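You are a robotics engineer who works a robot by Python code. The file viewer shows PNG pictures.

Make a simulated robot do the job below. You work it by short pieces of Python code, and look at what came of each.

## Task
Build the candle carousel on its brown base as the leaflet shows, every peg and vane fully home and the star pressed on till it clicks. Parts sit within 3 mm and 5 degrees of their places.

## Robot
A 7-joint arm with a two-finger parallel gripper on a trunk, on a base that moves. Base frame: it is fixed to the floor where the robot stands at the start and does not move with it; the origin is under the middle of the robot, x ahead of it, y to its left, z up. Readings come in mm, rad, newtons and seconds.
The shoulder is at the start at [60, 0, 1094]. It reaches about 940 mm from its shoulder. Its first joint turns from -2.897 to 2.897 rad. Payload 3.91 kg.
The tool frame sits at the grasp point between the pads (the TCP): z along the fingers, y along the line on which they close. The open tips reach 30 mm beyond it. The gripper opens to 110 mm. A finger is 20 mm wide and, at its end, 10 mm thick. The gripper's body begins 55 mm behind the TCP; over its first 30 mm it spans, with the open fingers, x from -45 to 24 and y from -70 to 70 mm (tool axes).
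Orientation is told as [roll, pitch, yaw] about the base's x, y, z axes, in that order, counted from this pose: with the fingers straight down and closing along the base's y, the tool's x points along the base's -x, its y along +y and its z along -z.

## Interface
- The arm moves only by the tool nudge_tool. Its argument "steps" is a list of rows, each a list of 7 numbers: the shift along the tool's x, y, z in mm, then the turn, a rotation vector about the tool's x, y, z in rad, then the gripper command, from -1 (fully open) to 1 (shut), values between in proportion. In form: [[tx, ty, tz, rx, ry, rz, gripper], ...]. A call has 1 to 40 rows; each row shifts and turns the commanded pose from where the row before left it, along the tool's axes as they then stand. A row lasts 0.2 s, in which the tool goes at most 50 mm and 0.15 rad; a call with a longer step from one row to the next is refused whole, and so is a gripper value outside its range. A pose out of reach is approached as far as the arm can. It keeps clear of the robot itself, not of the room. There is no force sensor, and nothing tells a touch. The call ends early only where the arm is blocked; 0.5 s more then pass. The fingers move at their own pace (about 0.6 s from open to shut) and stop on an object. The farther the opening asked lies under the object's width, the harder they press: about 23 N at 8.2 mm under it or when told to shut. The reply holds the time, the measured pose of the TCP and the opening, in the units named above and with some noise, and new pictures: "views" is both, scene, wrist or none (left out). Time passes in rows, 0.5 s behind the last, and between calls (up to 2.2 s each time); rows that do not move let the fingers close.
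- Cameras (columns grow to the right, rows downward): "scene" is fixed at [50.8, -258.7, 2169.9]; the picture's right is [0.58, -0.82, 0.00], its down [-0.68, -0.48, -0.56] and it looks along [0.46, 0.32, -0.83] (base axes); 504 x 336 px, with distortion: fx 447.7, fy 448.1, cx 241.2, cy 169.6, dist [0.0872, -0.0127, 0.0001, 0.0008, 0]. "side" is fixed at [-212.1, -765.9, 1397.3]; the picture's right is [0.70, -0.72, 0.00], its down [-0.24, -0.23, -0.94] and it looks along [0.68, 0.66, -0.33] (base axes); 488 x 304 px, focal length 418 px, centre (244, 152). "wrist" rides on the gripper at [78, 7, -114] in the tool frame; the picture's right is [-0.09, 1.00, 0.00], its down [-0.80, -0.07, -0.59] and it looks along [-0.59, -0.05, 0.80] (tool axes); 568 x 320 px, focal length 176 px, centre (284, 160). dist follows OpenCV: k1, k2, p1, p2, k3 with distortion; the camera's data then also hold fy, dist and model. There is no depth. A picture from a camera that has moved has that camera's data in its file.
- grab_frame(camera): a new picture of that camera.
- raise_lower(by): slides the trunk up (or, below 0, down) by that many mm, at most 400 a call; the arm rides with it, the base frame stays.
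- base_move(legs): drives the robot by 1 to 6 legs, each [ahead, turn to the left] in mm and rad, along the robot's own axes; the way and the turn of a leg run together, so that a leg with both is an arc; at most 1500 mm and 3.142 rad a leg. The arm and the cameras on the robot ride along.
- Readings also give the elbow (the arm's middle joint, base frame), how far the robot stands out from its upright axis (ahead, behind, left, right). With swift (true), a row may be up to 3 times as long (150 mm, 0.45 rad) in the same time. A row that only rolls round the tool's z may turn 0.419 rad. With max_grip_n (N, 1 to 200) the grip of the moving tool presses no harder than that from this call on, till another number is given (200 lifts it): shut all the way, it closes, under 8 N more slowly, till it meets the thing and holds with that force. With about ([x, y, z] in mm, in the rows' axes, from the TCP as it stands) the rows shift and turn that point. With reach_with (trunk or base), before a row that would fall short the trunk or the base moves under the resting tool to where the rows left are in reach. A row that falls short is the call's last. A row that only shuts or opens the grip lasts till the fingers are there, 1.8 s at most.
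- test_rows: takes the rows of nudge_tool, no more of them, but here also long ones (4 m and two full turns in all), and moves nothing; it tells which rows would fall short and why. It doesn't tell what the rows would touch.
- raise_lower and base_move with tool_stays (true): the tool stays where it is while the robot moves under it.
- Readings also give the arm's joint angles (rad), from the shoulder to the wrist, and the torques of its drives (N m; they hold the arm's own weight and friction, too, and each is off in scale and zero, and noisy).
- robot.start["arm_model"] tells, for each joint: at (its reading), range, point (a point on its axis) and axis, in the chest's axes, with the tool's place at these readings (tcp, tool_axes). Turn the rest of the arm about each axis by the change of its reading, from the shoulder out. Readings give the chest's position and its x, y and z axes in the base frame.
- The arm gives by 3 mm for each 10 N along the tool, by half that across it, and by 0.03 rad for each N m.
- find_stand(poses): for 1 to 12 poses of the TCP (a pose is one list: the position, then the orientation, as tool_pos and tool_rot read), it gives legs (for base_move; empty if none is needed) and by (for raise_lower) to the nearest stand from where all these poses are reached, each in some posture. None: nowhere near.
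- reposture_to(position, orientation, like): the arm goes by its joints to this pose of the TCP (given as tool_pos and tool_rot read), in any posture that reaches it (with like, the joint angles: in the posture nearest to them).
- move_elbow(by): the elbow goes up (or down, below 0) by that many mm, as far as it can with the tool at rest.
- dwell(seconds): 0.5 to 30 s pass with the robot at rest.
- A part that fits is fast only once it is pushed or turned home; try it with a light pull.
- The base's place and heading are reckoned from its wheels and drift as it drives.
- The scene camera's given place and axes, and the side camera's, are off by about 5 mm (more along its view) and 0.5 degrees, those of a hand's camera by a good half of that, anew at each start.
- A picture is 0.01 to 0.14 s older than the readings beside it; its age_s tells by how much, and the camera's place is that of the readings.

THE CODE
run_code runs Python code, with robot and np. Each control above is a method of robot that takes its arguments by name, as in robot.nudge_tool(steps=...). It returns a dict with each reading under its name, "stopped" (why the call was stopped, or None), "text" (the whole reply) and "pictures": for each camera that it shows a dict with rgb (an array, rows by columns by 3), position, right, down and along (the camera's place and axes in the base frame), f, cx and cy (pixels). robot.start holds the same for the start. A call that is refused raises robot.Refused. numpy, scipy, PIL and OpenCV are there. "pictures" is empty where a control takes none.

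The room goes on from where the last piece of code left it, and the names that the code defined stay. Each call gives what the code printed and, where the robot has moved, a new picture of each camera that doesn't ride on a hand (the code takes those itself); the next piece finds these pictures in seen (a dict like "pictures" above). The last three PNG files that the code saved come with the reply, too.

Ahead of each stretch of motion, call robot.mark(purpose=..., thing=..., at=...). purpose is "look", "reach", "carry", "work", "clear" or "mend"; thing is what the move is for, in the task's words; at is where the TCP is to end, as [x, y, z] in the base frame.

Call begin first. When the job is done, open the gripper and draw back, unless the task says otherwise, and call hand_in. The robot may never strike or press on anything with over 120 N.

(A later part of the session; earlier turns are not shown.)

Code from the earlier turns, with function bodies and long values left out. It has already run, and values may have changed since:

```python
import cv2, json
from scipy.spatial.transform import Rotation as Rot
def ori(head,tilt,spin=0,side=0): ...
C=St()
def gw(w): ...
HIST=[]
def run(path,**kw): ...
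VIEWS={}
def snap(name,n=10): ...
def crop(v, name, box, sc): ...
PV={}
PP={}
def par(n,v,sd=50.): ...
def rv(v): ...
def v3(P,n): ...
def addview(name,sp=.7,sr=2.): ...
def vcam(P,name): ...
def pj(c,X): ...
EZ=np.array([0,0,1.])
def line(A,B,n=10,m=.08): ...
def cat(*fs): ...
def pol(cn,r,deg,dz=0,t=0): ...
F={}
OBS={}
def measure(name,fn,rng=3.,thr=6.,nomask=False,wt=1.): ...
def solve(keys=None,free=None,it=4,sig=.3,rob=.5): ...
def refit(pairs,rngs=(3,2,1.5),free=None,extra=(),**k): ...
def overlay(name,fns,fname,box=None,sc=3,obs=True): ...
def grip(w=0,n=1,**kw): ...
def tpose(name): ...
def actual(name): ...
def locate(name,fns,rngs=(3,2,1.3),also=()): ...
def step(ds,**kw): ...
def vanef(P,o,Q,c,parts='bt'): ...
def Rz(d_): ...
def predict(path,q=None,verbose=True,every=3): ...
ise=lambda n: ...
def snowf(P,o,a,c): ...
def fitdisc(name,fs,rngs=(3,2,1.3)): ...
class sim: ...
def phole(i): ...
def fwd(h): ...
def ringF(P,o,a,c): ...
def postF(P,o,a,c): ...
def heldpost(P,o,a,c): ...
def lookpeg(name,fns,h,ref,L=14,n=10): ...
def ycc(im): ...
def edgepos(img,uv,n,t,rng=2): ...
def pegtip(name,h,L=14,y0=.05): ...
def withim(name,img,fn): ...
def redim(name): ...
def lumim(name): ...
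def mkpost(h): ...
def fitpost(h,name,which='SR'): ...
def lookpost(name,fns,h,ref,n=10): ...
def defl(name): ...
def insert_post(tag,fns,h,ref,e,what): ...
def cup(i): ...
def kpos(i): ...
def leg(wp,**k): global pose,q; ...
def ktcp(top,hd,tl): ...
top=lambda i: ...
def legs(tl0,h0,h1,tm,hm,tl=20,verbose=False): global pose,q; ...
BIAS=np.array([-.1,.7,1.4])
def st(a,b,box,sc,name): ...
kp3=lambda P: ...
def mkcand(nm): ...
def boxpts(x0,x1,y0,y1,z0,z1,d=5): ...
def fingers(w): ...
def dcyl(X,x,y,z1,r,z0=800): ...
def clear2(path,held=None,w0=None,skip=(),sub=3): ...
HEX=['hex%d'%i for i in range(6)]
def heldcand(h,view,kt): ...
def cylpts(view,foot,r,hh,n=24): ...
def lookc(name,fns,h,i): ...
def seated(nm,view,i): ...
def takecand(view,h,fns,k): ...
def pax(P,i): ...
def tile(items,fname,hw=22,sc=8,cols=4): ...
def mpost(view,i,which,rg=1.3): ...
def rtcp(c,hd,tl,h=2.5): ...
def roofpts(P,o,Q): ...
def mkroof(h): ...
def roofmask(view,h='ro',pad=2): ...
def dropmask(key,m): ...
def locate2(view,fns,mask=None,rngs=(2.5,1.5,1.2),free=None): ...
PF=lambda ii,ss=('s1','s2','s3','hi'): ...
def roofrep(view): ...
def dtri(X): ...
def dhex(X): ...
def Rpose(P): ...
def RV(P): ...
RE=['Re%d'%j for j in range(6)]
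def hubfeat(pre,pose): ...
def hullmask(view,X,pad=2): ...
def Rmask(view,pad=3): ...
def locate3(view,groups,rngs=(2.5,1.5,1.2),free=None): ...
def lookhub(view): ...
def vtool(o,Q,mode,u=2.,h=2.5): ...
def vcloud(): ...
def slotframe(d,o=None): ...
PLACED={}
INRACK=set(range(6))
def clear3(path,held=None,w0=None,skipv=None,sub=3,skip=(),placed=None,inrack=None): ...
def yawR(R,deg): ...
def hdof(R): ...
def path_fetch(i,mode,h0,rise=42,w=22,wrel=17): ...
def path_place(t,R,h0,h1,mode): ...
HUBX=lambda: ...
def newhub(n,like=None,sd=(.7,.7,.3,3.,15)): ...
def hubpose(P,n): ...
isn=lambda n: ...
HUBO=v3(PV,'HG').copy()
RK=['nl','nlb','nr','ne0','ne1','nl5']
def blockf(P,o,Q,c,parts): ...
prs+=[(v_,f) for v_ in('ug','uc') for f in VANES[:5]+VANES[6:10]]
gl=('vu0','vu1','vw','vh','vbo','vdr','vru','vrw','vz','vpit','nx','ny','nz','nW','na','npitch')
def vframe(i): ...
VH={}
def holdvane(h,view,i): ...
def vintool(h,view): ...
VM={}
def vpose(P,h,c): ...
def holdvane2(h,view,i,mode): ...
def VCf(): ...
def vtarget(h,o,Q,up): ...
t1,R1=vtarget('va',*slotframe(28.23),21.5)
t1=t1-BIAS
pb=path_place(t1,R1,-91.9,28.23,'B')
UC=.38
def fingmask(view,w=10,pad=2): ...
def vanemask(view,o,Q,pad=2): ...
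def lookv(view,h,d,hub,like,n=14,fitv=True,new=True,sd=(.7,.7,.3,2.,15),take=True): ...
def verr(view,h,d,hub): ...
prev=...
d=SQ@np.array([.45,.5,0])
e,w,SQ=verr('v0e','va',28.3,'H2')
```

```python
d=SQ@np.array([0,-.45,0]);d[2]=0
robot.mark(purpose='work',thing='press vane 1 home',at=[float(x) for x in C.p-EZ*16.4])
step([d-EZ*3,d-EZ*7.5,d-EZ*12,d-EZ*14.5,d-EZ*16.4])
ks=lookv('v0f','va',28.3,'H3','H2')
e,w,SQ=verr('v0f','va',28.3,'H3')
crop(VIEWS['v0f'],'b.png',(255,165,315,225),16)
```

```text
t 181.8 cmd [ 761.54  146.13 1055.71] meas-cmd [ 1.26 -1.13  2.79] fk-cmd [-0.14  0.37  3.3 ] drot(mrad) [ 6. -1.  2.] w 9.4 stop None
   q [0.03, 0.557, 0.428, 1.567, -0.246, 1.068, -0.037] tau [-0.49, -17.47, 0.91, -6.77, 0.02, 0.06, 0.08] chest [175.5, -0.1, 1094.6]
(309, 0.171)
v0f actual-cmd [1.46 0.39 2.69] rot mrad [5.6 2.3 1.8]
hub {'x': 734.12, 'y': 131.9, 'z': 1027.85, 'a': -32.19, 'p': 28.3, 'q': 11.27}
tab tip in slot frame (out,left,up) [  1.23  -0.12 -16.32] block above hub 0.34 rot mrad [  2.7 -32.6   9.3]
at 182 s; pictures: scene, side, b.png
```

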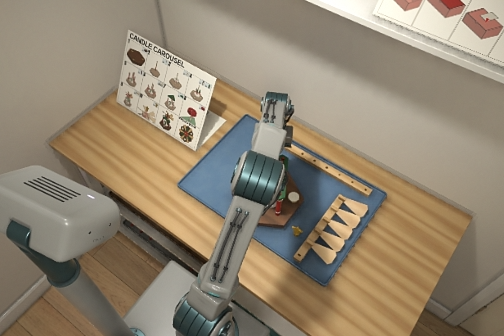

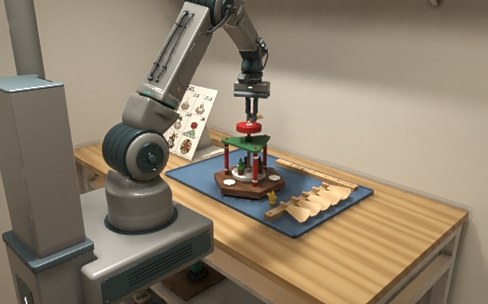

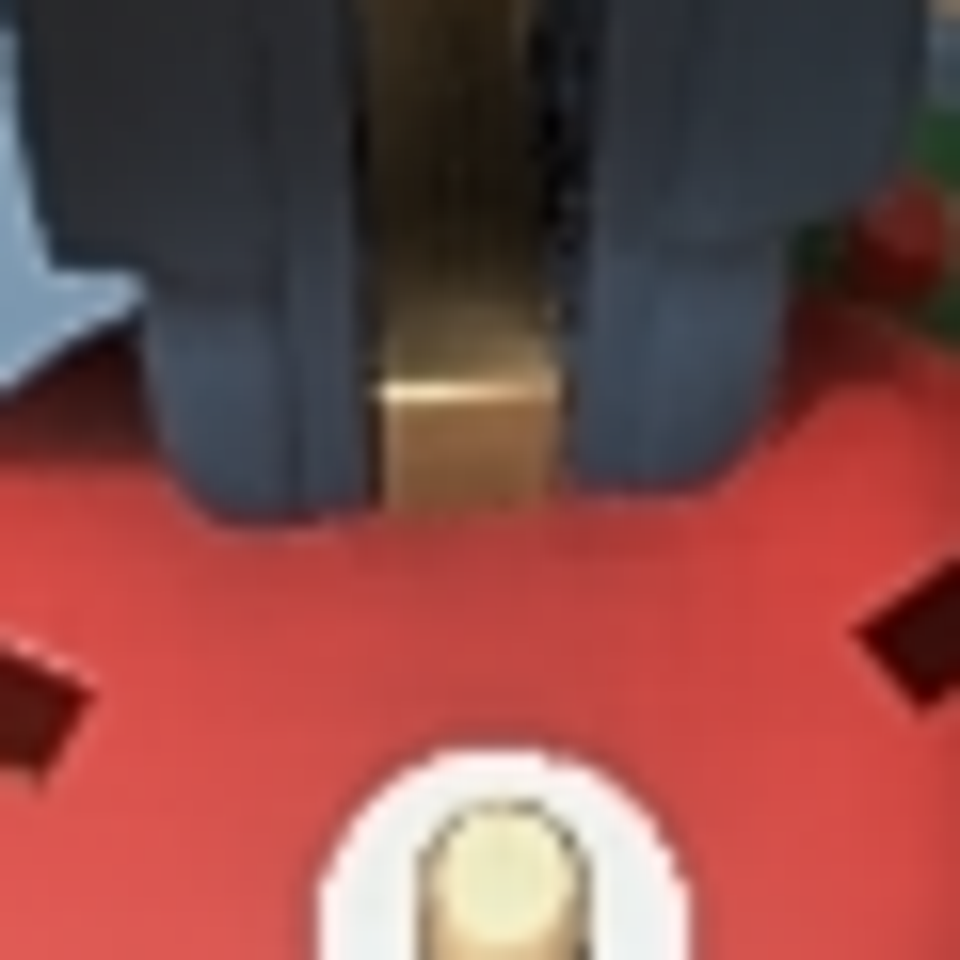

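```python
def newvane(n,o,Q):
    for k,x,s in zip('xyzabc',[*o,0,0,0],[1,1,1,40,40,40]): par(n+k,x,s)
    VH[n]=Q
    pose=lambda P:(v3(P,n),VH[n]@rv(np.array([P[n+'a'],P[n+'b'],P[n+'c']])*1e-3))
    def loc(P):
        o,Q=pose(P);return o-Q@np.array([0,0,P['vbo']]),Q
    F[n+'_t']=lambda P,c:vanef(P,*loc(P),c,'t');F[n+'_b']=lambda P,c:vanef(P,*loc(P),c,'b')
    F[n+'_e']=lambda P,c:blockf(P,*loc(P),c,'e');F[n+'_i']=lambda P,c:blockf(P,*loc(P),c,'i')
    VPOSE[n]=pose;return [n+'_'+k for k in 'tbei']
VPOSE={}
def vrel(n,hub):
    o,Q=VPOSE[n](PV);ho,ha,HQ,a0=hubpose(PV,hub);d=np.degrees(np.arctan2(Q[1,0],Q[0,0]));j=round((d-a0)/60);SQ=HQ@Rz(a0+60*j);so=ho+SQ[:,0]*30
    print(n,'dir',round(d,1),'in slot frame',SQ.T@(o+Q[:,0]*UC-so),'rot mrad',(Rot.from_matrix(SQ.T@Q).as_rotvec()*1e3).round(0))
def letgo(view,h,d,hub,like,n,what,up=1.3):
    o,Q=vpose(PV,h,vcam(PV,list(VIEWS)[-1]))
    robot.mark(purpose='clear',thing=what,at=[float(x) for x in C.p+EZ*42])
    p0=C.p.copy();run([(p0+EZ*up*.6,C.R,gw(18)),(p0+EZ*up,C.R,gw(18))])
    PLACED[d]=(o,Q);fs=newvane(n,o,Q)
    ks=lookv(view,None,d,hub,like)
    refit([(view,f) for f in fs],(1.5,1.2),free=isn(n));PLACED[d]=VPOSE[n](PV);vrel(n,hub);return ks,fs
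ks,fs=letgo('v0g','va',28.3,'H4','H3','Wa','vane 1')
overlay('v0g',[k[1] for k in ks]+fs,'a.png',(200,130,380,300),7)
```

```text
t 183.0 cmd [ 761.54  146.13 1057.01] meas-cmd [ 1.16 -0.93  1.09] fk-cmd [-0.28 -0.56  1.1 ] drot(mrad) [5. 1. 2.] w 18.0 stop None
   q [0.03, 0.557, 0.426, 1.569, -0.246, 1.068, -0.037] tau [-0.48, -19.77, 1.69, -7.65, 0.17, -0.07, 0.02] chest [175.8, -0.0, 1094.5]
(309, 0.154)
v0g actual-cmd [1.18 0.48 1.04] rot mrad [5.5 2.3 2.1]
hub {'x': 735.26, 'y': 132.26, 'z': 1027.83, 'a': -32.16, 'p': 31.47, 'q': 15.82}
Wa dir 27.5 in slot frame [-0.06  0.17  0.61] rot mrad [ 18. -32.  -6.]
at 183 s; pictures: scene, side, a.png
```

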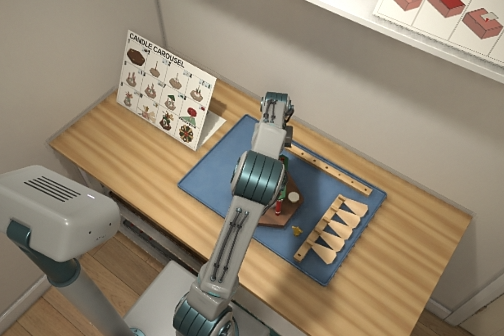

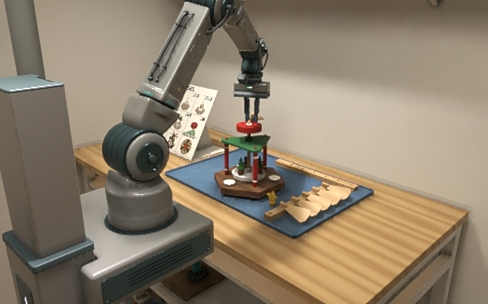

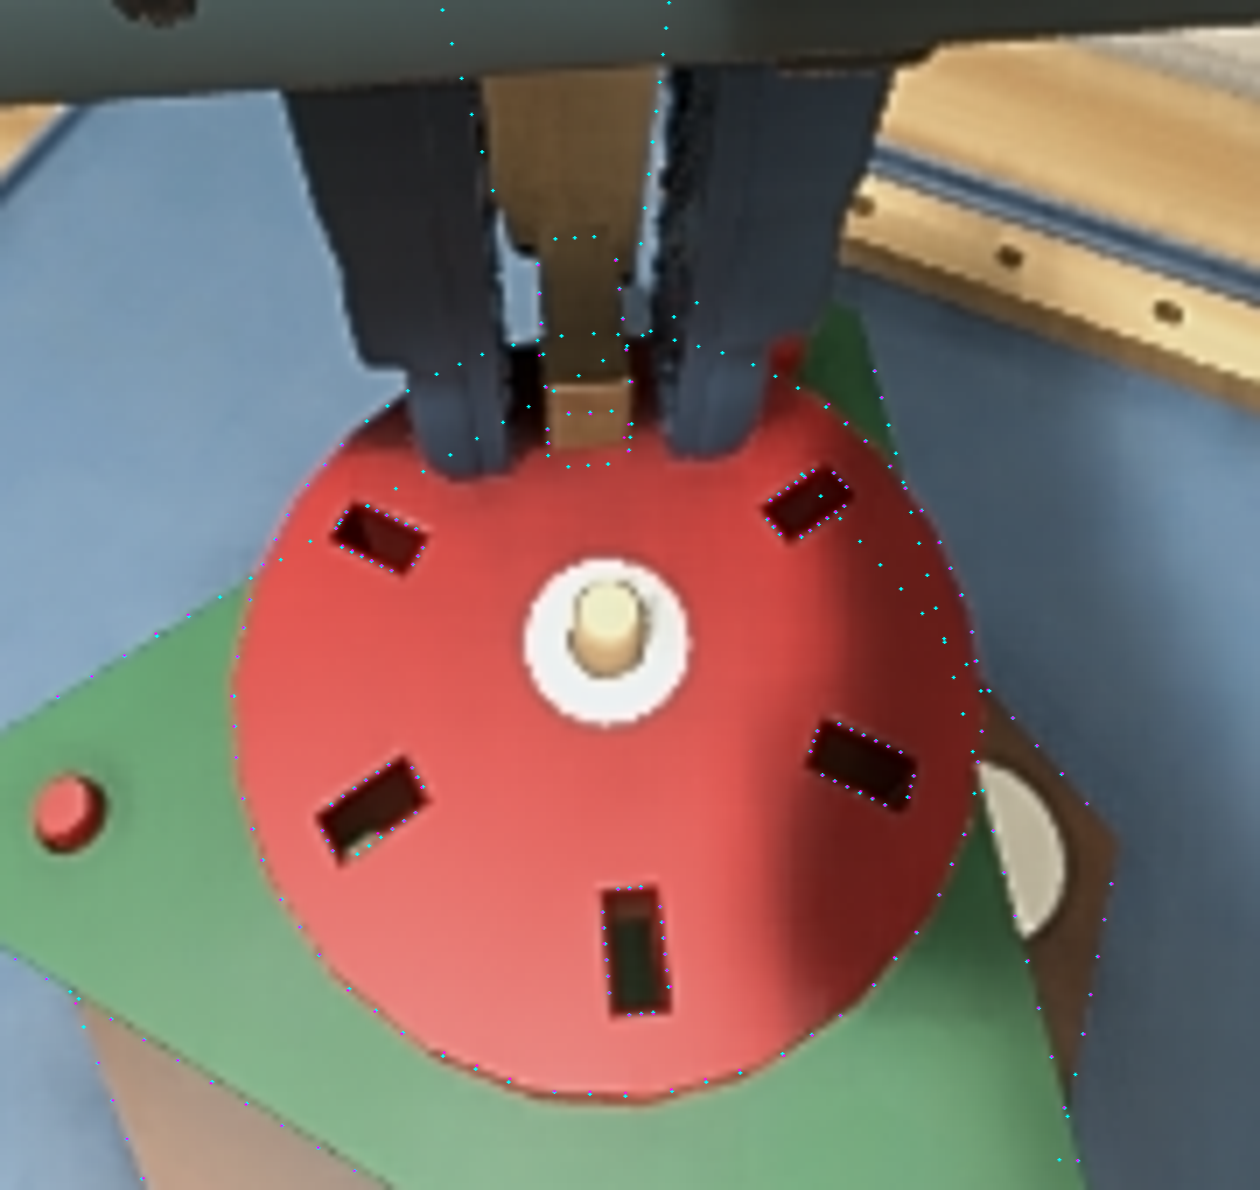

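```python
def hubslot(hub,d):
    ho,ha,HQ,a0=hubpose(PV,hub);j=round((d-a0)/60);SQ=HQ@Rz(a0+60*j);return ho+SQ[:,0]*30,SQ
def settle(view,n,hub,d):
    so,SQ=hubslot(hub,d);fs=newvane(n,so+SQ[:,2]*.8,SQ@rv([0,.045,0]))
    refit([(view,f) for f in fs],(2,1.5,1.2),free=isn(n));PLACED[d]=VPOSE[n](PV);vrel(n,hub);return fs
fs=settle('v0g','Wa','H4',28.3)
overlay('v0g',fs,'a.png',(255,135,315,205),12)
def letgo(view,h,d,hub,like,n,what,up=1.3):
    o,Q=vpose(PV,h,vcam(PV,list(VIEWS)[-1]))
    robot.mark(purpose='clear',thing=what,at=[float(x) for x in C.p+EZ*42])
    p0=C.p.copy();run([(p0+EZ*up*.6,C.R,gw(18)),(p0+EZ*up,C.R,gw(18))])
    PLACED[d]=(o,Q)
    ks=lookv(view,None,d,hub,like,sd=(1.5,1.5,.3,2.,25));fs=settle(view,n,hub,d);return ks,fs
def vtool(o,Q,mode,u=2.,h=2.6):
    R=Q@ori(0 if mode=='B' else 180,0);return o+Q@np.array([u,0,h+30]),R
pa=path_fetch(1,'A',28.2,wrel=18);predict(pa);clear3(pa,skipv=1)
robot.mark(purpose='reach',thing='vane 2',at=[float(x) for x in pa[-1][0]])
run(pa)
snap('v1a',12);addview('v1a',1.5,3)
overlay('v1a',[f%i for i in INRACK for f in('vb%d','vt%d')]+RK+HEX,'b.png',(0,60,568,320),3,obs=False)
```

```text
Wa dir 27.2 in slot frame [1.42 0.04 1.39] rot mrad [ 11.  67. -12.]
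rows 17 end q [ 0.5   0.71  0.37  2.06 -0.45  0.45 -1.33] elbow [ 484. -118. 1360.] 
 margin [2.24 1.35 2.01 0.5  2.41 0.86 1.61] max step [0.09 0.09 0.04 0.08 0.06 0.11 0.2 ] 
 clear(arm,hand) {'spindle': (165, 81), 'tree1': (190, 152), 'snow': (237, 185), 'tree2': (176, 121), 'P0': (208, 145), 'P2': (110, 89), 'P1': (235, 145)}
  clear {'fing/hub': 2.7, 'fing/slot28': 3.8, 'fing/spindle': 16.1, 'fing/star': 22.0, 'fing/v2': 22.9}
t 186.8 cmd [668.42 -73.33 857.33] meas-cmd [-0.72  0.03  2.07] fk-cmd [-1.67  0.78  1.42] drot(mrad) [-1.  0.  1.] w 21.9 stop None
   q [0.499, 0.705, 0.377, 2.066, -0.452, 0.456, -1.325] tau [-0.61, -18.2, 1.39, -3.82, 0.05, -0.17, 0.12] chest [175.9, -0.1, 1094.5]
at 187 s; pictures: scene, side, a.png, b.png
```

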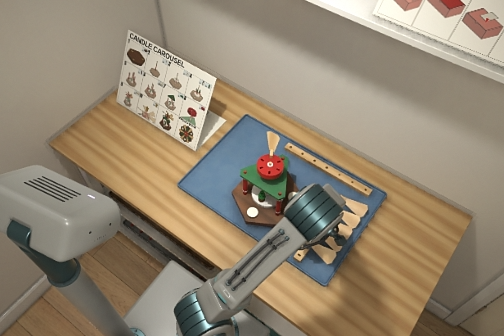

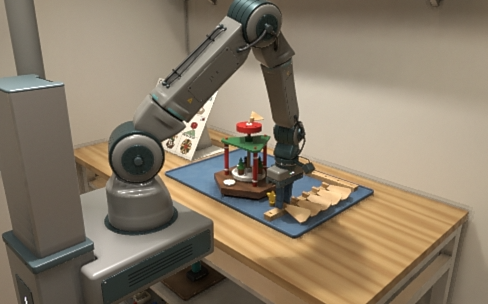

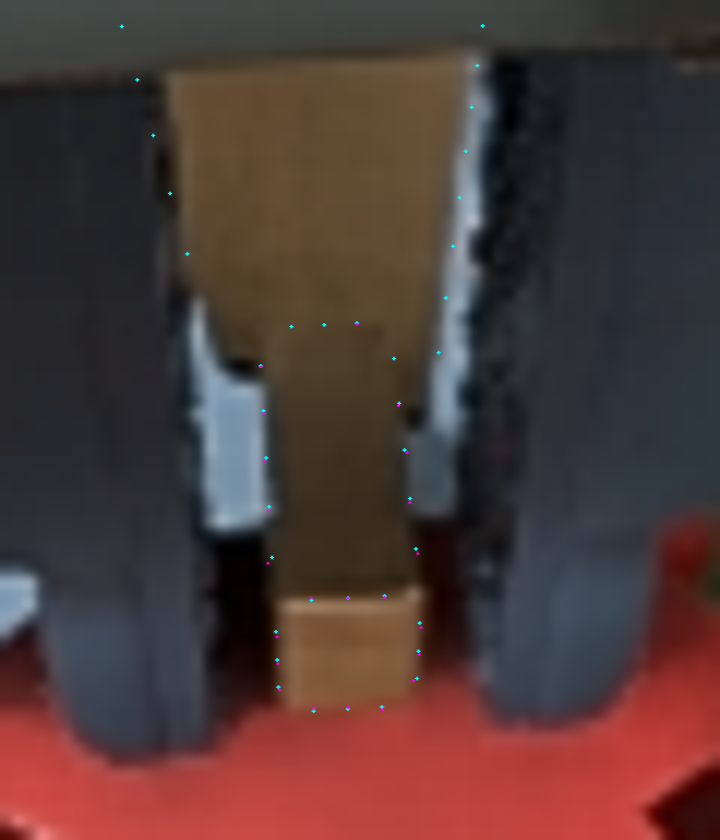

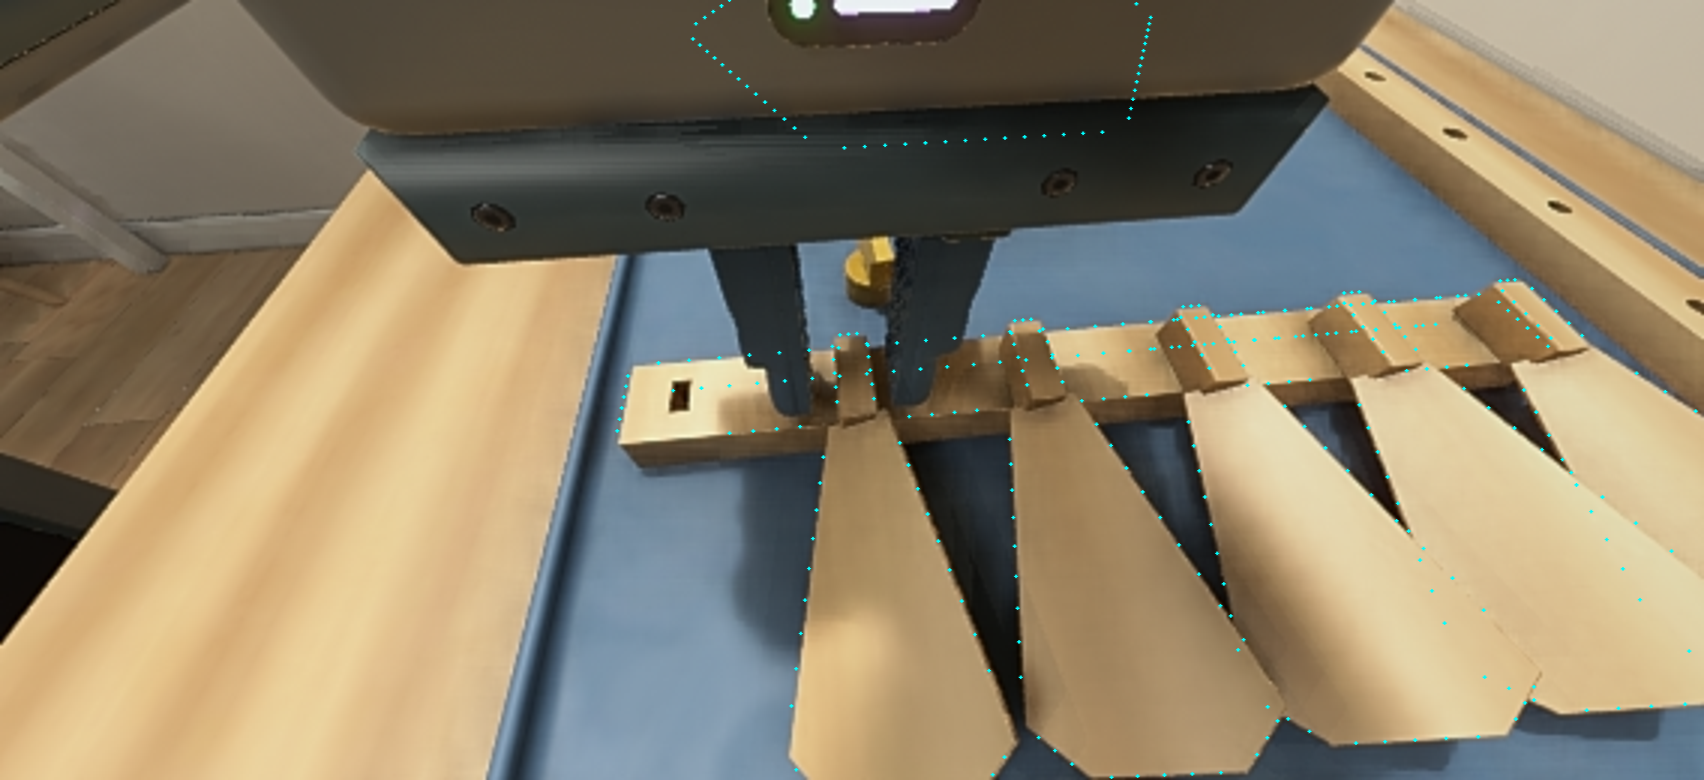

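```python
par('ns0',-5.3,1);par('ns1',5.3,1);par('nsw',2.9,.5)
def rslot(i):
    def f(P,c):
        o=pol(v3(P,'n'),P['npitch']*i,P['na']);Q=Rz(P['na']-90);X=lambda u,s:o+Q@np.array([u,s*P['nsw'],0])
        V=[X(P['ns0'],-1),X(P['ns1'],-1),X(P['ns1'],1),X(P['ns0'],1)]
        return cat(line(V[0],V[1],6,.18),line(V[1],V[2],3,.3),line(V[2],V[3],6,.18),line(V[3],V[0],3,.3))
    return f
for i in range(6): F['nsl%d'%i]=rslot(i)
locate('v1a',['vb1','vb2','vt1','vt2','vt3','nr','ne0'])
prs2=[('v1a',f) for f in['vb1','vb2','vt1','vt2','vt3','vt4','vt5','ve2','ve3','nr','ne0','nsl0','vB3','vB4']]
gl2=gl+('ns0','ns1','nsw','vmu','vmw','vtu','vtw','nE0')
print(refit(prs+prs2,(1.5,1.2),free=lambda n:n in gl2 or n.startswith('v0a.') or n.startswith('v1a.') or (len(n)==3 and n[0]=='v' and n[1].isdigit())));actual('v0a');actual('v1a')
print({k:round(float(PV[k]),2) for k in gl2});print({k:round(float(PV[k]),2) for k in PV if len(k)==3 and k[0]=='v' and k[1].isdigit()})
overlay('v1a',[f for _,f in prs2],'a.png',(195,150,435,320),7)
```

```text
v1a actual-cmd [-0.8   1.58  1.88] rot mrad [ 1.7  2.1 -2.8]
(937, 0.162)
v0a actual-cmd [-0.34  0.77  0.69] rot mrad [4.1 6.  0.9]
v1a actual-cmd [-0.83  1.59  1.73] rot mrad [ 2.4  1.6 -1.9]
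{'vu0': -7.41, 'vu1': 17.3, 'vw': 4.97, 'vh': 12.98, 'vbo': -1.03, 'vdr': 49.9, 'vru': 15.62, 'vrw': 9.16, 'vz': 6.72, 'vpit': 29.02, 'nx': 616.37, 'ny': -67.29, 'nz': 824.83, 'nW': 13.02, 'na': -1.92, 'npitch': 52.03, 'ns0': -6.37, 'ns1': 5.3, 'nsw': 2.79, 'vmu': 85.29, 'vmw': 25.1, 'vtu': 94.81, 'vtw': 13.59, 'nE0': -15.9}
{'v0x': 0.07, 'v0y': 0.06, 'v0a': -0.21, 'v0d': -1.86, 'v1x': 0.01, 'v1y': -0.06, 'v1a': -0.2, 'v1d': -0.52, 'v2x': -0.08, 'v2y': -0.06, 'v2a': -0.23, 'v2d': 1.51, 'v3x': 0.03, 'v3y': -0.03, 'v3a': -0.4, 'v3d': 0.17, 'v4x': 0.01, 'v4y': 0.15, 'v4a': -0.43, 'v4d': -1.99, 'v5x': 0.0, 'v5y': -0.03, 'v5a': -0.55, 'v5d': 3.24}
at 187 s; pictures: a.png
```

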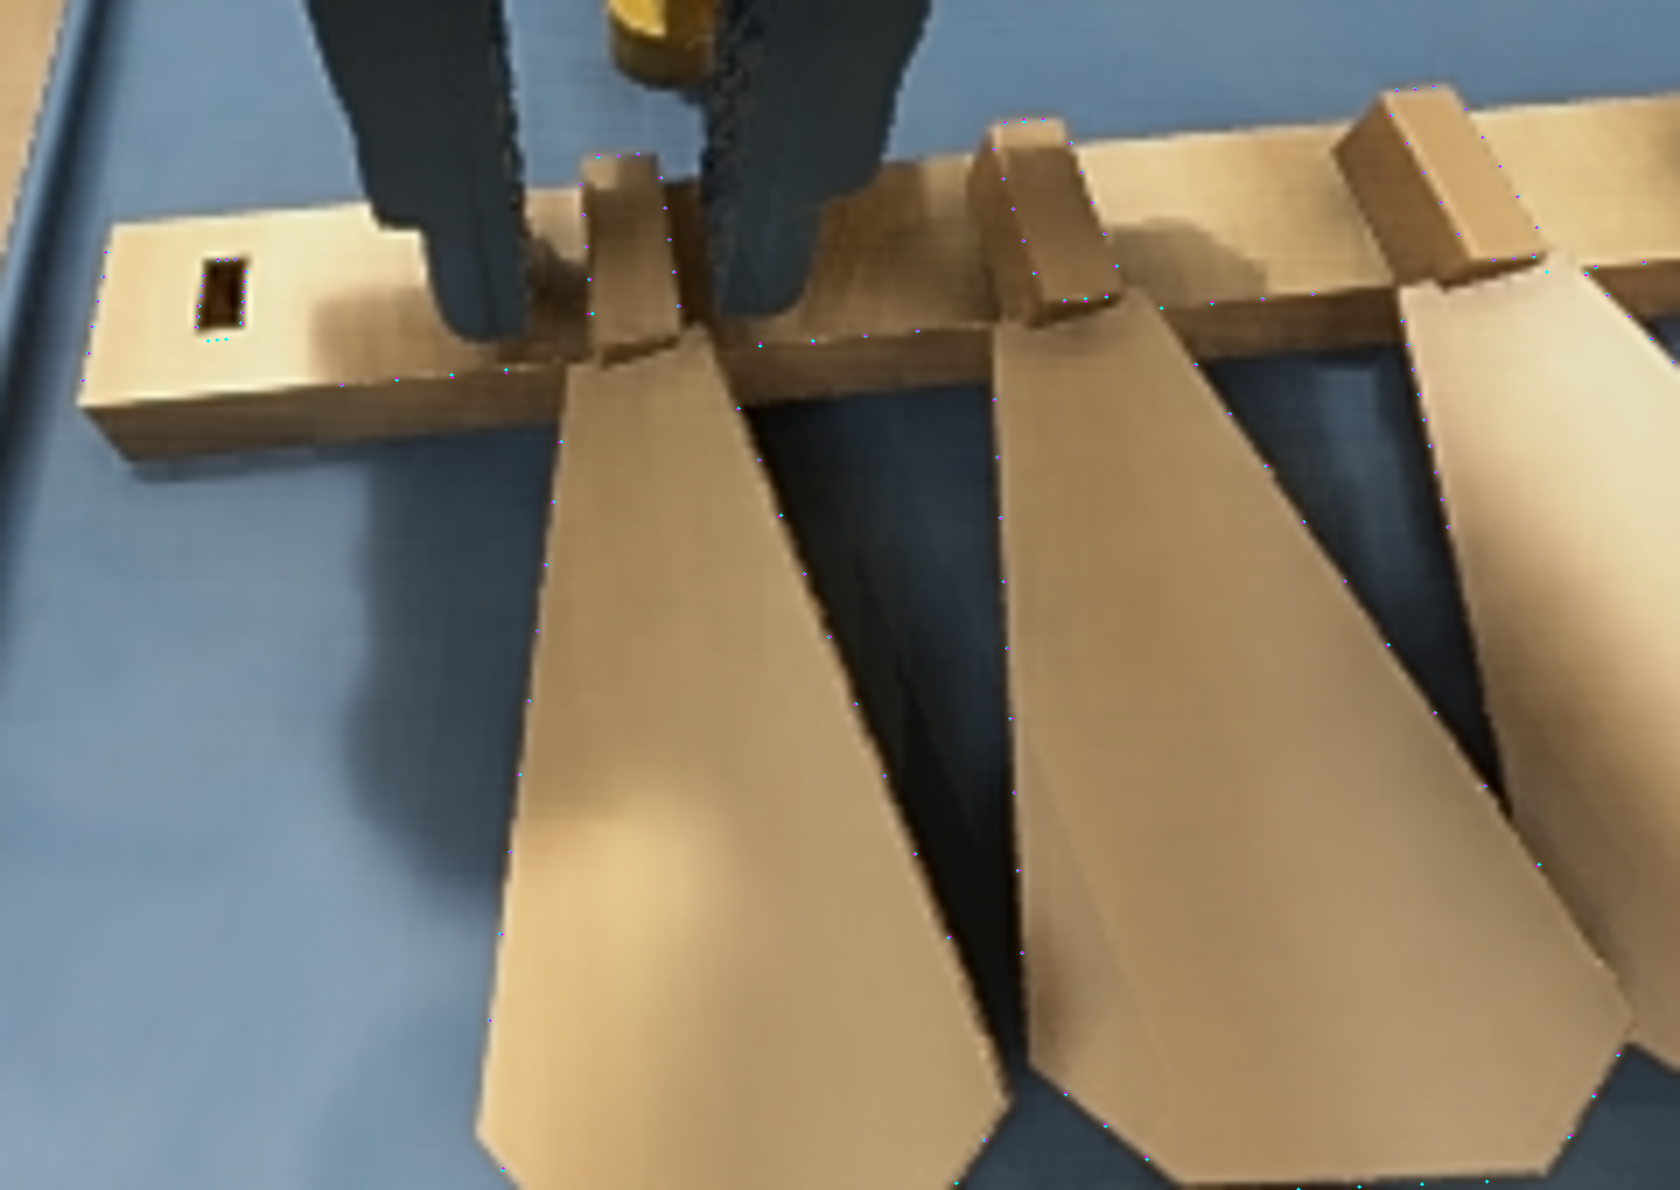

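```python
PV['ns1']=4.;PP['ns1']=(4.,2.);PP['ns0']=(-6.4,2.)
print(refit([('v1a','nsl0')],(1.5,1.2),free=lambda n:n in('ns0','ns1','nsw')));print({k:round(float(PV[k]),2) for k in('ns0','ns1','nsw')})
overlay('v1a',['nsl0','nl','nr','ne0'],'a.png',(200,170,260,220),20)
crop(VIEWS['v0c'],'b.png',(272,186,296,210),40)
im=VIEWS['v0c']['f32'][::-1,::-1];np.set_printoptions(linewidth=220)
print(im[194:207,278:291,1].round().astype(int))
print(F['nl'](PV,vcam(PV,'v1a')) if False else '')
```

```text
(18, 0.101)
{'ns0': -6.41, 'ns1': 3.76, 'nsw': 2.76}
[[ 59 138 123 121 115 119 117 117 122 119 123 102  75]
 [ 55 136 122 118 109 111 110 112 121 120 126 100  59]
 [ 58 138 124 116 111 108 108 113 118 112 114  72  31]
 [ 26  81  79  96 110 107 110 107  63  36  37  25  24]
 [ 14  21  29  89 111 103 100 111  61  26  32  29  29]
 [ 28  25  28 103 107 108 106 106  56  34  34  30  30]
 [ 32  34  30 103 103 102 100 102  64  51  36  48  56]
 [ 33  31  39  89 100  99  95  80  49  62  62  62  65]
 [ 53  55  59  24  25  28  31  32  34  78  71  68  69]
 [ 73  74  63  10   0   1   1   4  25  82  74  70  71]
 [ 75  76  76  17  14  22  20  17  31  81  75  73  74]
 [ 76  75  82  66  77  90  92  91  85  82  77  76  77]
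 [ 79  77  80  82  83  83  81  79  78  77  78  77  77]]
at 187 s; pictures: a.png, b.png
```

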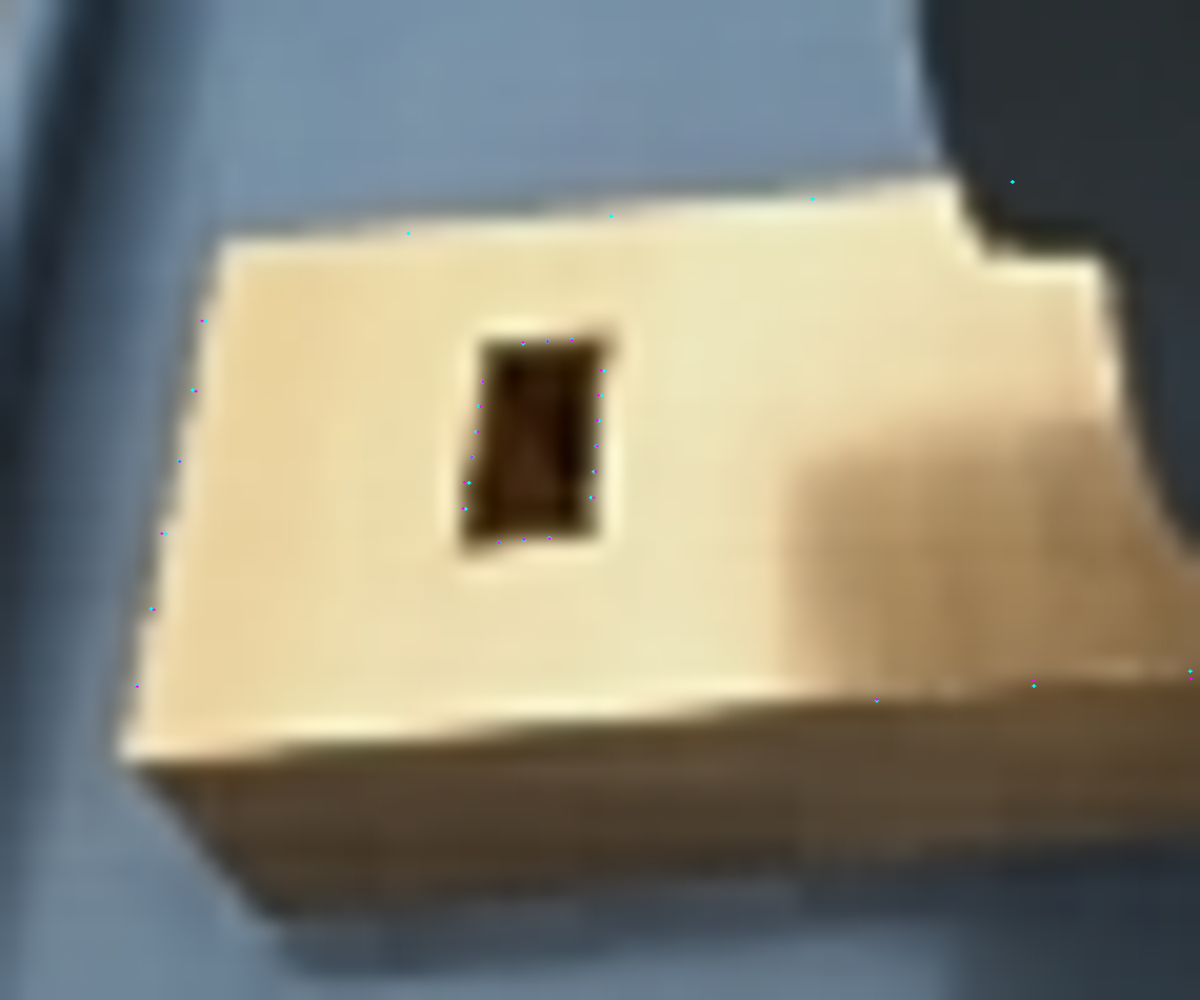

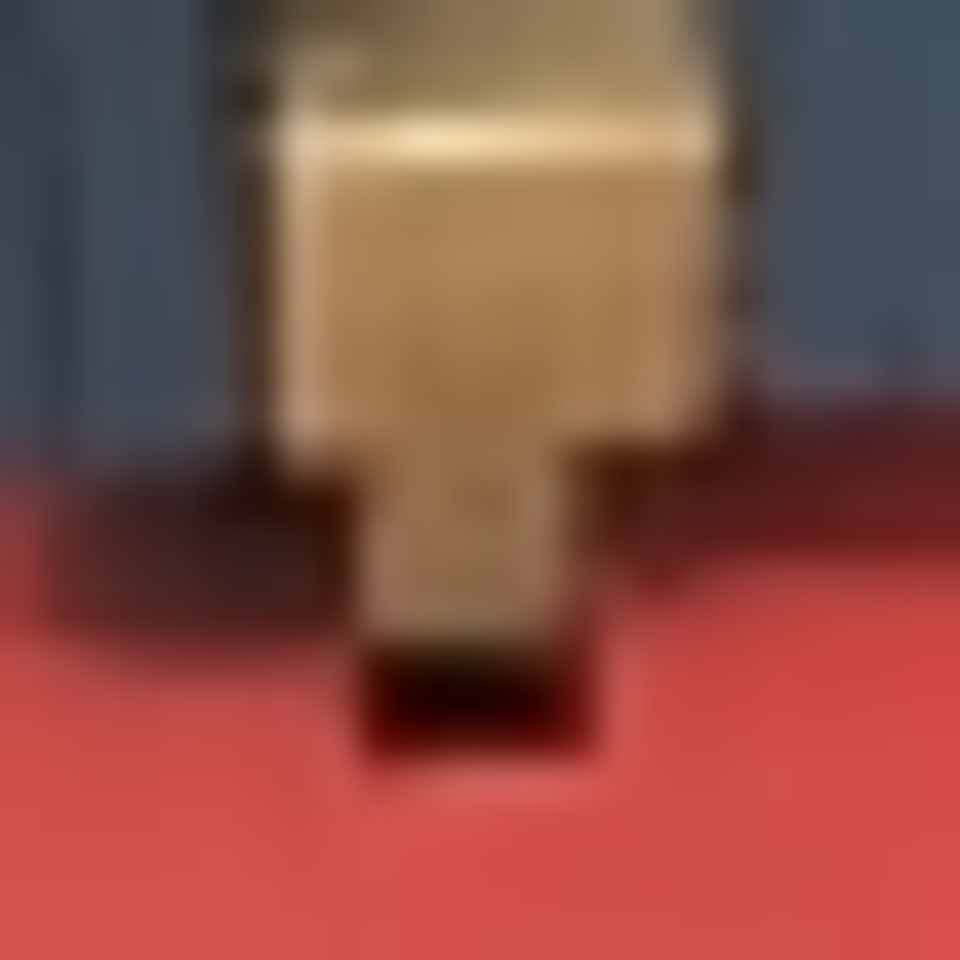

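```python
UC=-.75;PV['tu0']=UC-5;PV['tu1']=UC+5;PV['tl']=14.3;PP['tl']=(14.3,1)
def lateral(view,i):
    p,R=tpose(view);o,Q=vframe(i);t=R.T@(o-p);print('vane in tool before closing',t);return R[:,1]*(t[1]-.05)
dl=lateral('v1a',1)
run([(C.p+dl,C.R,C.g),(C.p+dl,C.R,gw(0))]) if np.linalg.norm(dl)>.5 else grip(0)
print(C.last['opening'] if 'opening' in C.last else list(C.last.keys()))
```

```text
vane in tool before closing [-1.1  -0.75 32.86]
t 187.7 cmd [669.21 -73.36 857.33] meas-cmd [-0.91  1.96  1.07] fk-cmd [-2.11  1.04  1.41] drot(mrad) [-1.  0.  1.] w 9.1 stop None
   q [0.496, 0.705, 0.375, 2.065, -0.452, 0.456, -1.325] tau [0.5, -18.83, 1.75, -4.21, 0.11, -0.15, 0.02] chest [175.8, -0.1, 1094.5]
['stopped', 'text', 'time', 'tool_pos', 'tool_rot', 'gripper_width', 'joint angles', 'joint torques', 'elbow', "joints allow a turn about the tool's z of", 'trunk travel left (down, up)', 'robot x, y, heading', 'stands out', 'chest position', 'chest axes', 'pictures']
at 188 s; pictures: scene, side
```

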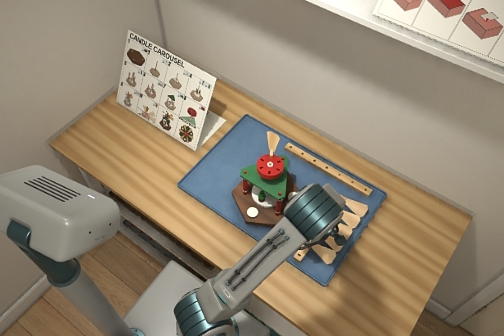

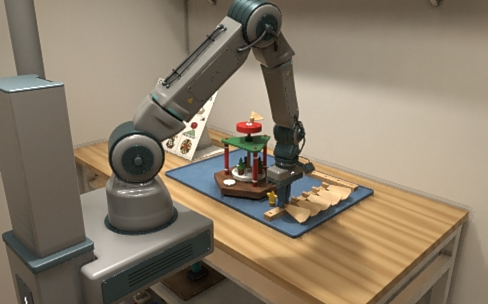

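```python
snap('v1b',14);addview('v1b',1.5,3)
locate('v1b',['vb2','vt2','vt3','vt4','vt5','ve2','ve3','nr','ne0','nsl0','vB3','vB4'])
HV=holdvane2('vc','v1b',1,'A');INRACK.discard(1)
par('vcr',0,6);par('vcw',0,6)
def vpose(P,h,c):
    R=c['R']@rv(np.array([P.get(h+'r',0),P[h+'p'],P.get(h+'w',0)])*1e-3)@ori(0 if VM[h]=='B' else 180,0).T
    return c['p']+c['R']@v3(P,h),R
def vtarget(h,o,Q,up):
    R=Q@(rv(np.array([PV.get(h+'r',0),PV[h+'p'],PV.get(h+'w',0)])*1e-3)@ori(0 if VM[h]=='B' else 180,0).T).T
    return o+Q[:,2]*up-Q[:,0]*UC-R@v3(PV,h),R
print(refit([('v1b','!vcb')],(1.5,1.2),free=isn('vc')));print({k:round(float(PV['vc'+k]),2) for k in 'xyzprw'})
overlay('v1b',['!vcb','!vct','!vce'],'a.png',(240,150,350,320),6)
t1,R1=vtarget('vc',*hubslot('H4',148.3),14.3+4);t1=t1-BIAS
pb=path_place(t1,R1,88.1,-32.1,'A');predict(pb);clear3(pb,HV,10)
```

```text
v1b actual-cmd [-1.02  2.44  1.46] rot mrad [ 0.7  1.8 -1.8]
in tool [-0.32 -0.18 32.54] rot [ 1.7 -1.5 -3.4]
Traceback (most recent call last):
  File "code167", line 12, in <module>
    print(refit([('v1b','!vcb')],(1.5,1.2),free=isn('vc')));print({k:round(float(PV['vc'+k]),2) for k in 'xyzprw'})
          ~~~~~^^^^^^^^^^^^^^^^^^^^^^^^^^^^^^^^^^^^^^^^^^^
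  File "code155", line 13, in <lambda>
    F['!'+h+'b']=lambda P,c:vanef(P,*loc(P,c),c,'b')
                                     ~~~^^^^^
  File "code155", line 11, in loc
    o,Q=vpose(P,h,c);return o-Q@np.array([0,0,P['vbo']]),Q
        ~~~~~^^^^^^^
  File "code167", line 7, in vpose
    R=c['R']@rv(np.array([P.get(h+'r',0),P[h+'p'],P.get(h+'w',0)])*1e-3)@ori(0 if VM[h]=='B' else 180,0).T
                          ^^^^^
AttributeError: 'Rec' object has no attribute 'get'
at 188 s; pictures: none, as the robot has not moved
```

```python
par('var',0,6);par('vaw',0,6)
def vrot(P,h): return rv(np.array([P[h+'r'],P[h+'p'],P[h+'w']])*1e-3)@ori(0 if VM[h]=='B' else 180,0).T
def vpose(P,h,c): return c['p']+c['R']@v3(P,h),c['R']@vrot(P,h)
def vtarget(h,o,Q,up):
    R=Q@vrot(PV,h).T
    return o+Q[:,2]*up-Q[:,0]*UC-R@v3(PV,h),R
print(refit([('v1b','!vcb')],(1.5,1.2),free=isn('vc')));print({k:round(float(PV['vc'+k]),2) for k in 'xyzprw'})
overlay('v1b',['!vcb','!vct','!vce'],'a.png',(240,150,350,320),6)
t1,R1=vtarget('vc',*hubslot('H4',148.3),14.3+4);t1=t1-BIAS
pb=path_place(t1,R1,88.1,-32.1,'A');predict(pb);clear3(pb,HV,10)
```

```text
(19, 0.224)
{'x': -0.36, 'y': 0.07, 'z': 32.55, 'p': -2.14, 'r': 1.76, 'w': 1.11}
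rows 23 end q [-0.06  0.42  0.32  1.71 -0.15  1.08  0.99] elbow [ 423.   23. 1427.] 
 margin [2.3  1.36 2.1  0.5  2.42 0.87 1.64] max step [0.06 0.08 0.03 0.04 0.07 0.09 0.18] 
 clear(arm,hand) {'spindle': (166, 91), 'tree1': (193, 153), 'snow': (239, 186), 'tree2': (178, 121), 'P0': (209, 160), 'P2': (113, 90), 'P1': (236, 155)}
  clear {'held/hub': 1.6, 'fing/spindle': 15.8, 'held/spindle': 16.6, 'fing/hub': 19.7, 'fing/star': 21.7, 'held/v2': 22.8, 'held/star': 24.3}
at 188 s; pictures: a.png
```

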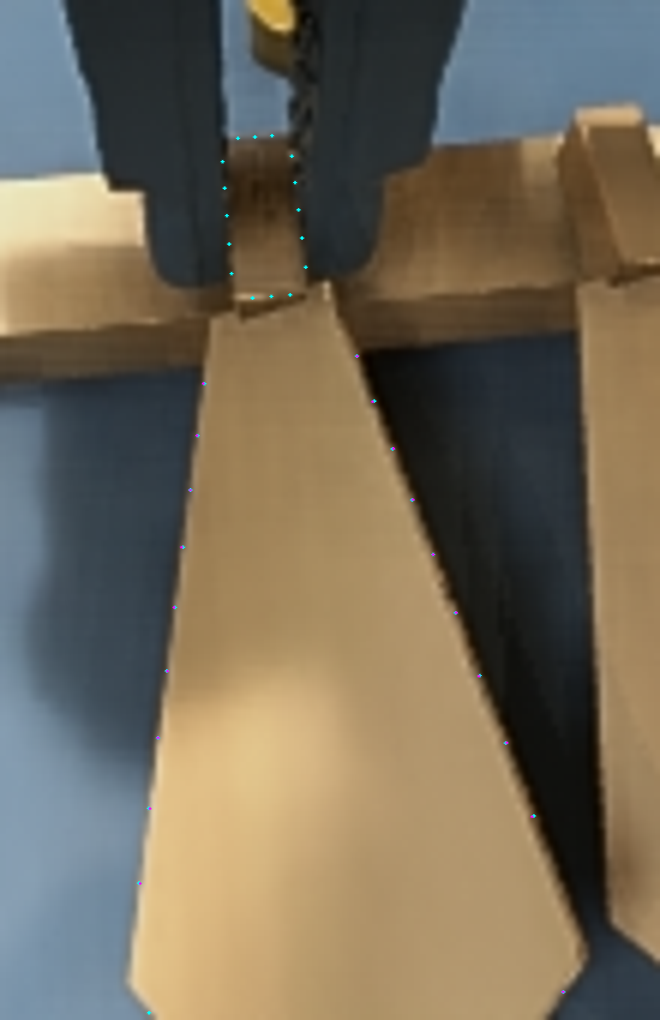

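```python
robot.mark(purpose='carry',thing='vane 2',at=[float(x) for x in t1-EZ*18.3])
run(pb)
ks=lookv('v1c','vc',148.3,'H5','H4',sd=(1.2,1.2,.3,2.,15))
print(refit([('v1c','!vcb'),('v1c','!vce')],(1.5,1.2),free=isn('vc')));print({k:round(float(PV['vc'+k]),2) for k in 'xyzprw'})
e,w,SQ=verr('v1c','vc',148.3,'H5')
overlay('v1c',[k[1] for k in ks]+['!vcb','!vce','!vcS','!vcT'],'a.png',(170,120,420,320),6)
```

```text
t 192.8 cmd [ 710.62  148.78 1077.81] meas-cmd [-0.02 -1.48  0.89] fk-cmd [-1.01 -0.51  1.19] drot(mrad) [4. 7. 1.] w 9.1 stop None
   q [-0.079, 0.417, 0.291, 1.7, -0.127, 1.084, 0.97] tau [-0.39, -17.06, 0.54, -8.02, 0.14, 0.02, 0.05] chest [175.8, -0.0, 1094.5]
(196, 0.154)
v1c actual-cmd [ 0.24 -0.1   1.44] rot mrad [ 4.1  5.8 -0.1]
hub {'x': 734.49, 'y': 132.51, 'z': 1027.9, 'a': -33.32, 'p': 34.06, 'q': 9.33}
(22, 0.212)
{'x': -0.45, 'y': 0.1, 'z': 32.63, 'p': -2.05, 'r': 1.41, 'w': 1.76}
tab tip in slot frame (out,left,up) [-1.2   0.81  3.73] block above hub 18.03 rot mrad [ 3.4 -1.5 19.6]
at 193 s; pictures: scene, side, a.png
```

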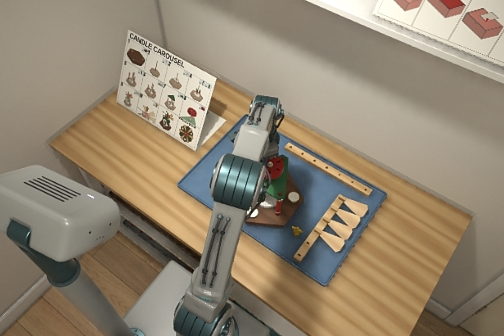

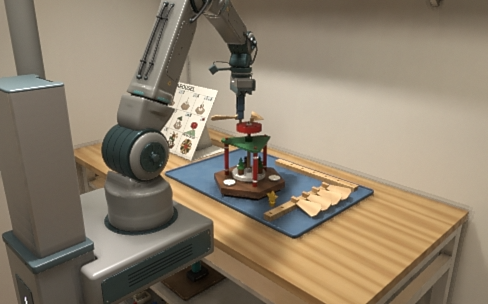

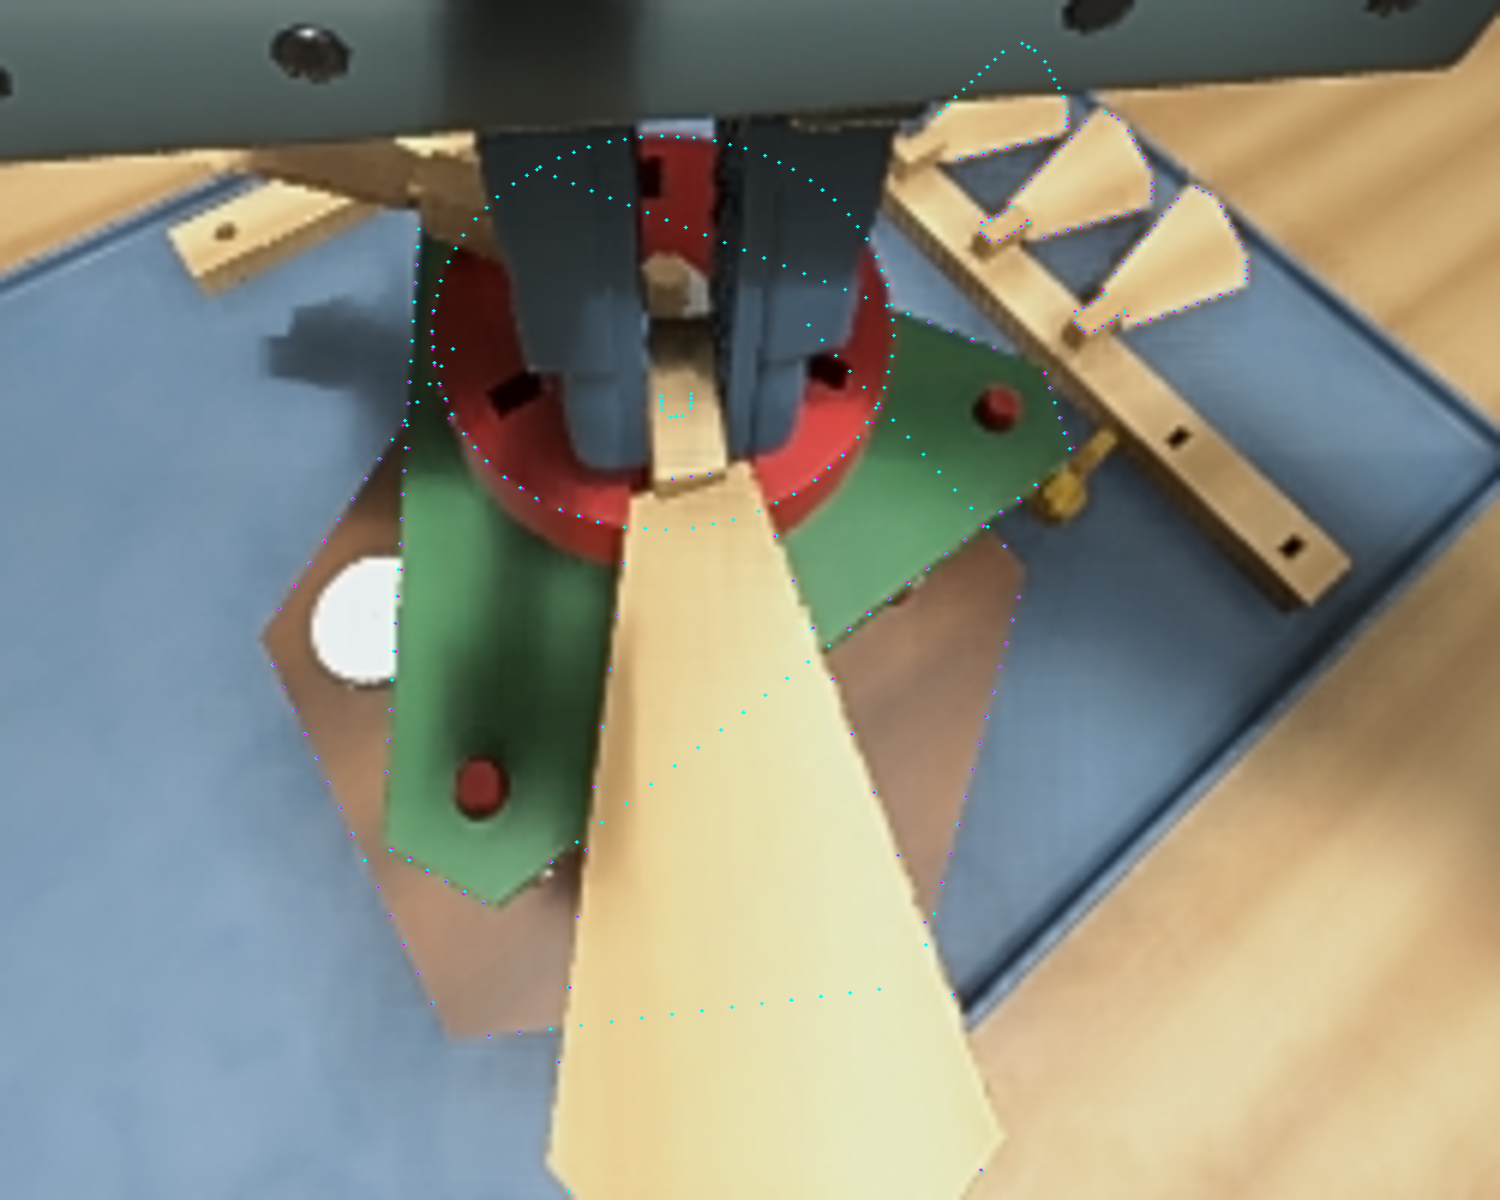

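```python
def polymask(polys,pad=1):
    m=np.zeros((320*4,568*4),np.uint8)
    for p in polys: cv2.fillPoly(m,[np.round((np.array(p,float)+.5)*4-.5).astype(np.int32)],1)
    m=cv2.dilate(m,np.ones((int(8*pad)+1,)*2,np.uint8));return m[2::4,2::4]>0
cv_=lambda pts:[(170+x/6-.5,120+y/6-.5) for x,y in pts]
FM=polymask([cv_([(465,100),(522,370),(563,376),(575,455),(590,470),(655,468),(635,100)]),cv_([(712,100),(725,455),(785,452),(803,420),(808,362),(845,350),(897,100)]),[(30,0),(120,105),(152,148),(412,131),(443,94),(515,0)]],1.2)
print(pj(vcam(PV,'v1c'),np.array([HUBO])))
def locate4(view,groups,rngs=(2.5,1.5,1.2),free=None):
    for rg in rngs:
        ks=[]
        for fns,mask,nom in groups:
          for f in fns:
            measure(view,f,rg,nomask=nom)
            if (view,f) in OBS and (mask is None or dropmask((view,f),mask)): ks.append((view,f))
        out=solve(ks,lambda n:n.startswith(view+'.') or (free is not None and free(n)),it=3)
    print(out);actual(view);return ks
def lookv(view,h,d,hub,like,n=14,new=True,sd=(.7,.7,.3,2.,15),take=True):
    if take: snap(view,n);addview(view,1.5,3)
    c=vcam(PV,view);m0=FM.copy() if h else FM|fingmask(view,18,1)
    if h:
        a,b=vanemask(view,*vpose(PV,h,c),1);m0=m0|a|b
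    for dd,(o,Q) in PLACED.items(): m0=m0|vanemask(view,o,Q,2)[0]
    mh=m0|hullmask(view,HUBX(),3)
    fs=newhub(hub,like,sd) if new else [hub+'_s%d'%j for j in range(6)]+[hub+'_o',hub+'_r']
    vs=[f%i for i in INRACK for f in('vb%d','vt%d')]
    ks=locate4(view,[(fs[:7],m0,True),(RE,mh,False),(HEX+vs,mh|Rmask(view),False)],free=isn(hub))
    print('hub',{k:round(float(PV[hub+k]),2) for k in 'xyzapq'},'slot pts',[len(OBS[k]['i']) for k in ks if '_s' in k[1]])
    return ks
ks=lookv('v1c','vc',148.3,'H5','H4',sd=(1.2,1.2,.2,2.,6),take=False)
e,w,SQ=verr('v1c','vc',148.3,'H5')
overlay('v1c',[k[1] for k in ks if k[1][0]=='H'],'a.png',(232,135,330,220),13)
```

```text
[[281.13 171.53]]
(243, 0.179)
v1c actual-cmd [ 0.27 -0.06  1.37] rot mrad [ 3.9  6.  -0. ]
hub {'x': 734.91, 'y': 132.55, 'z': 1027.91, 'a': -31.78, 'p': 26.15, 'q': 10.25} slot pts [11, 12, 8]
tab tip in slot frame (out,left,up) [-0.89  0.24  3.85] block above hub 18.15 rot mrad [ 7.1 -8.8 -7.1]
at 193 s; pictures: a.png
```

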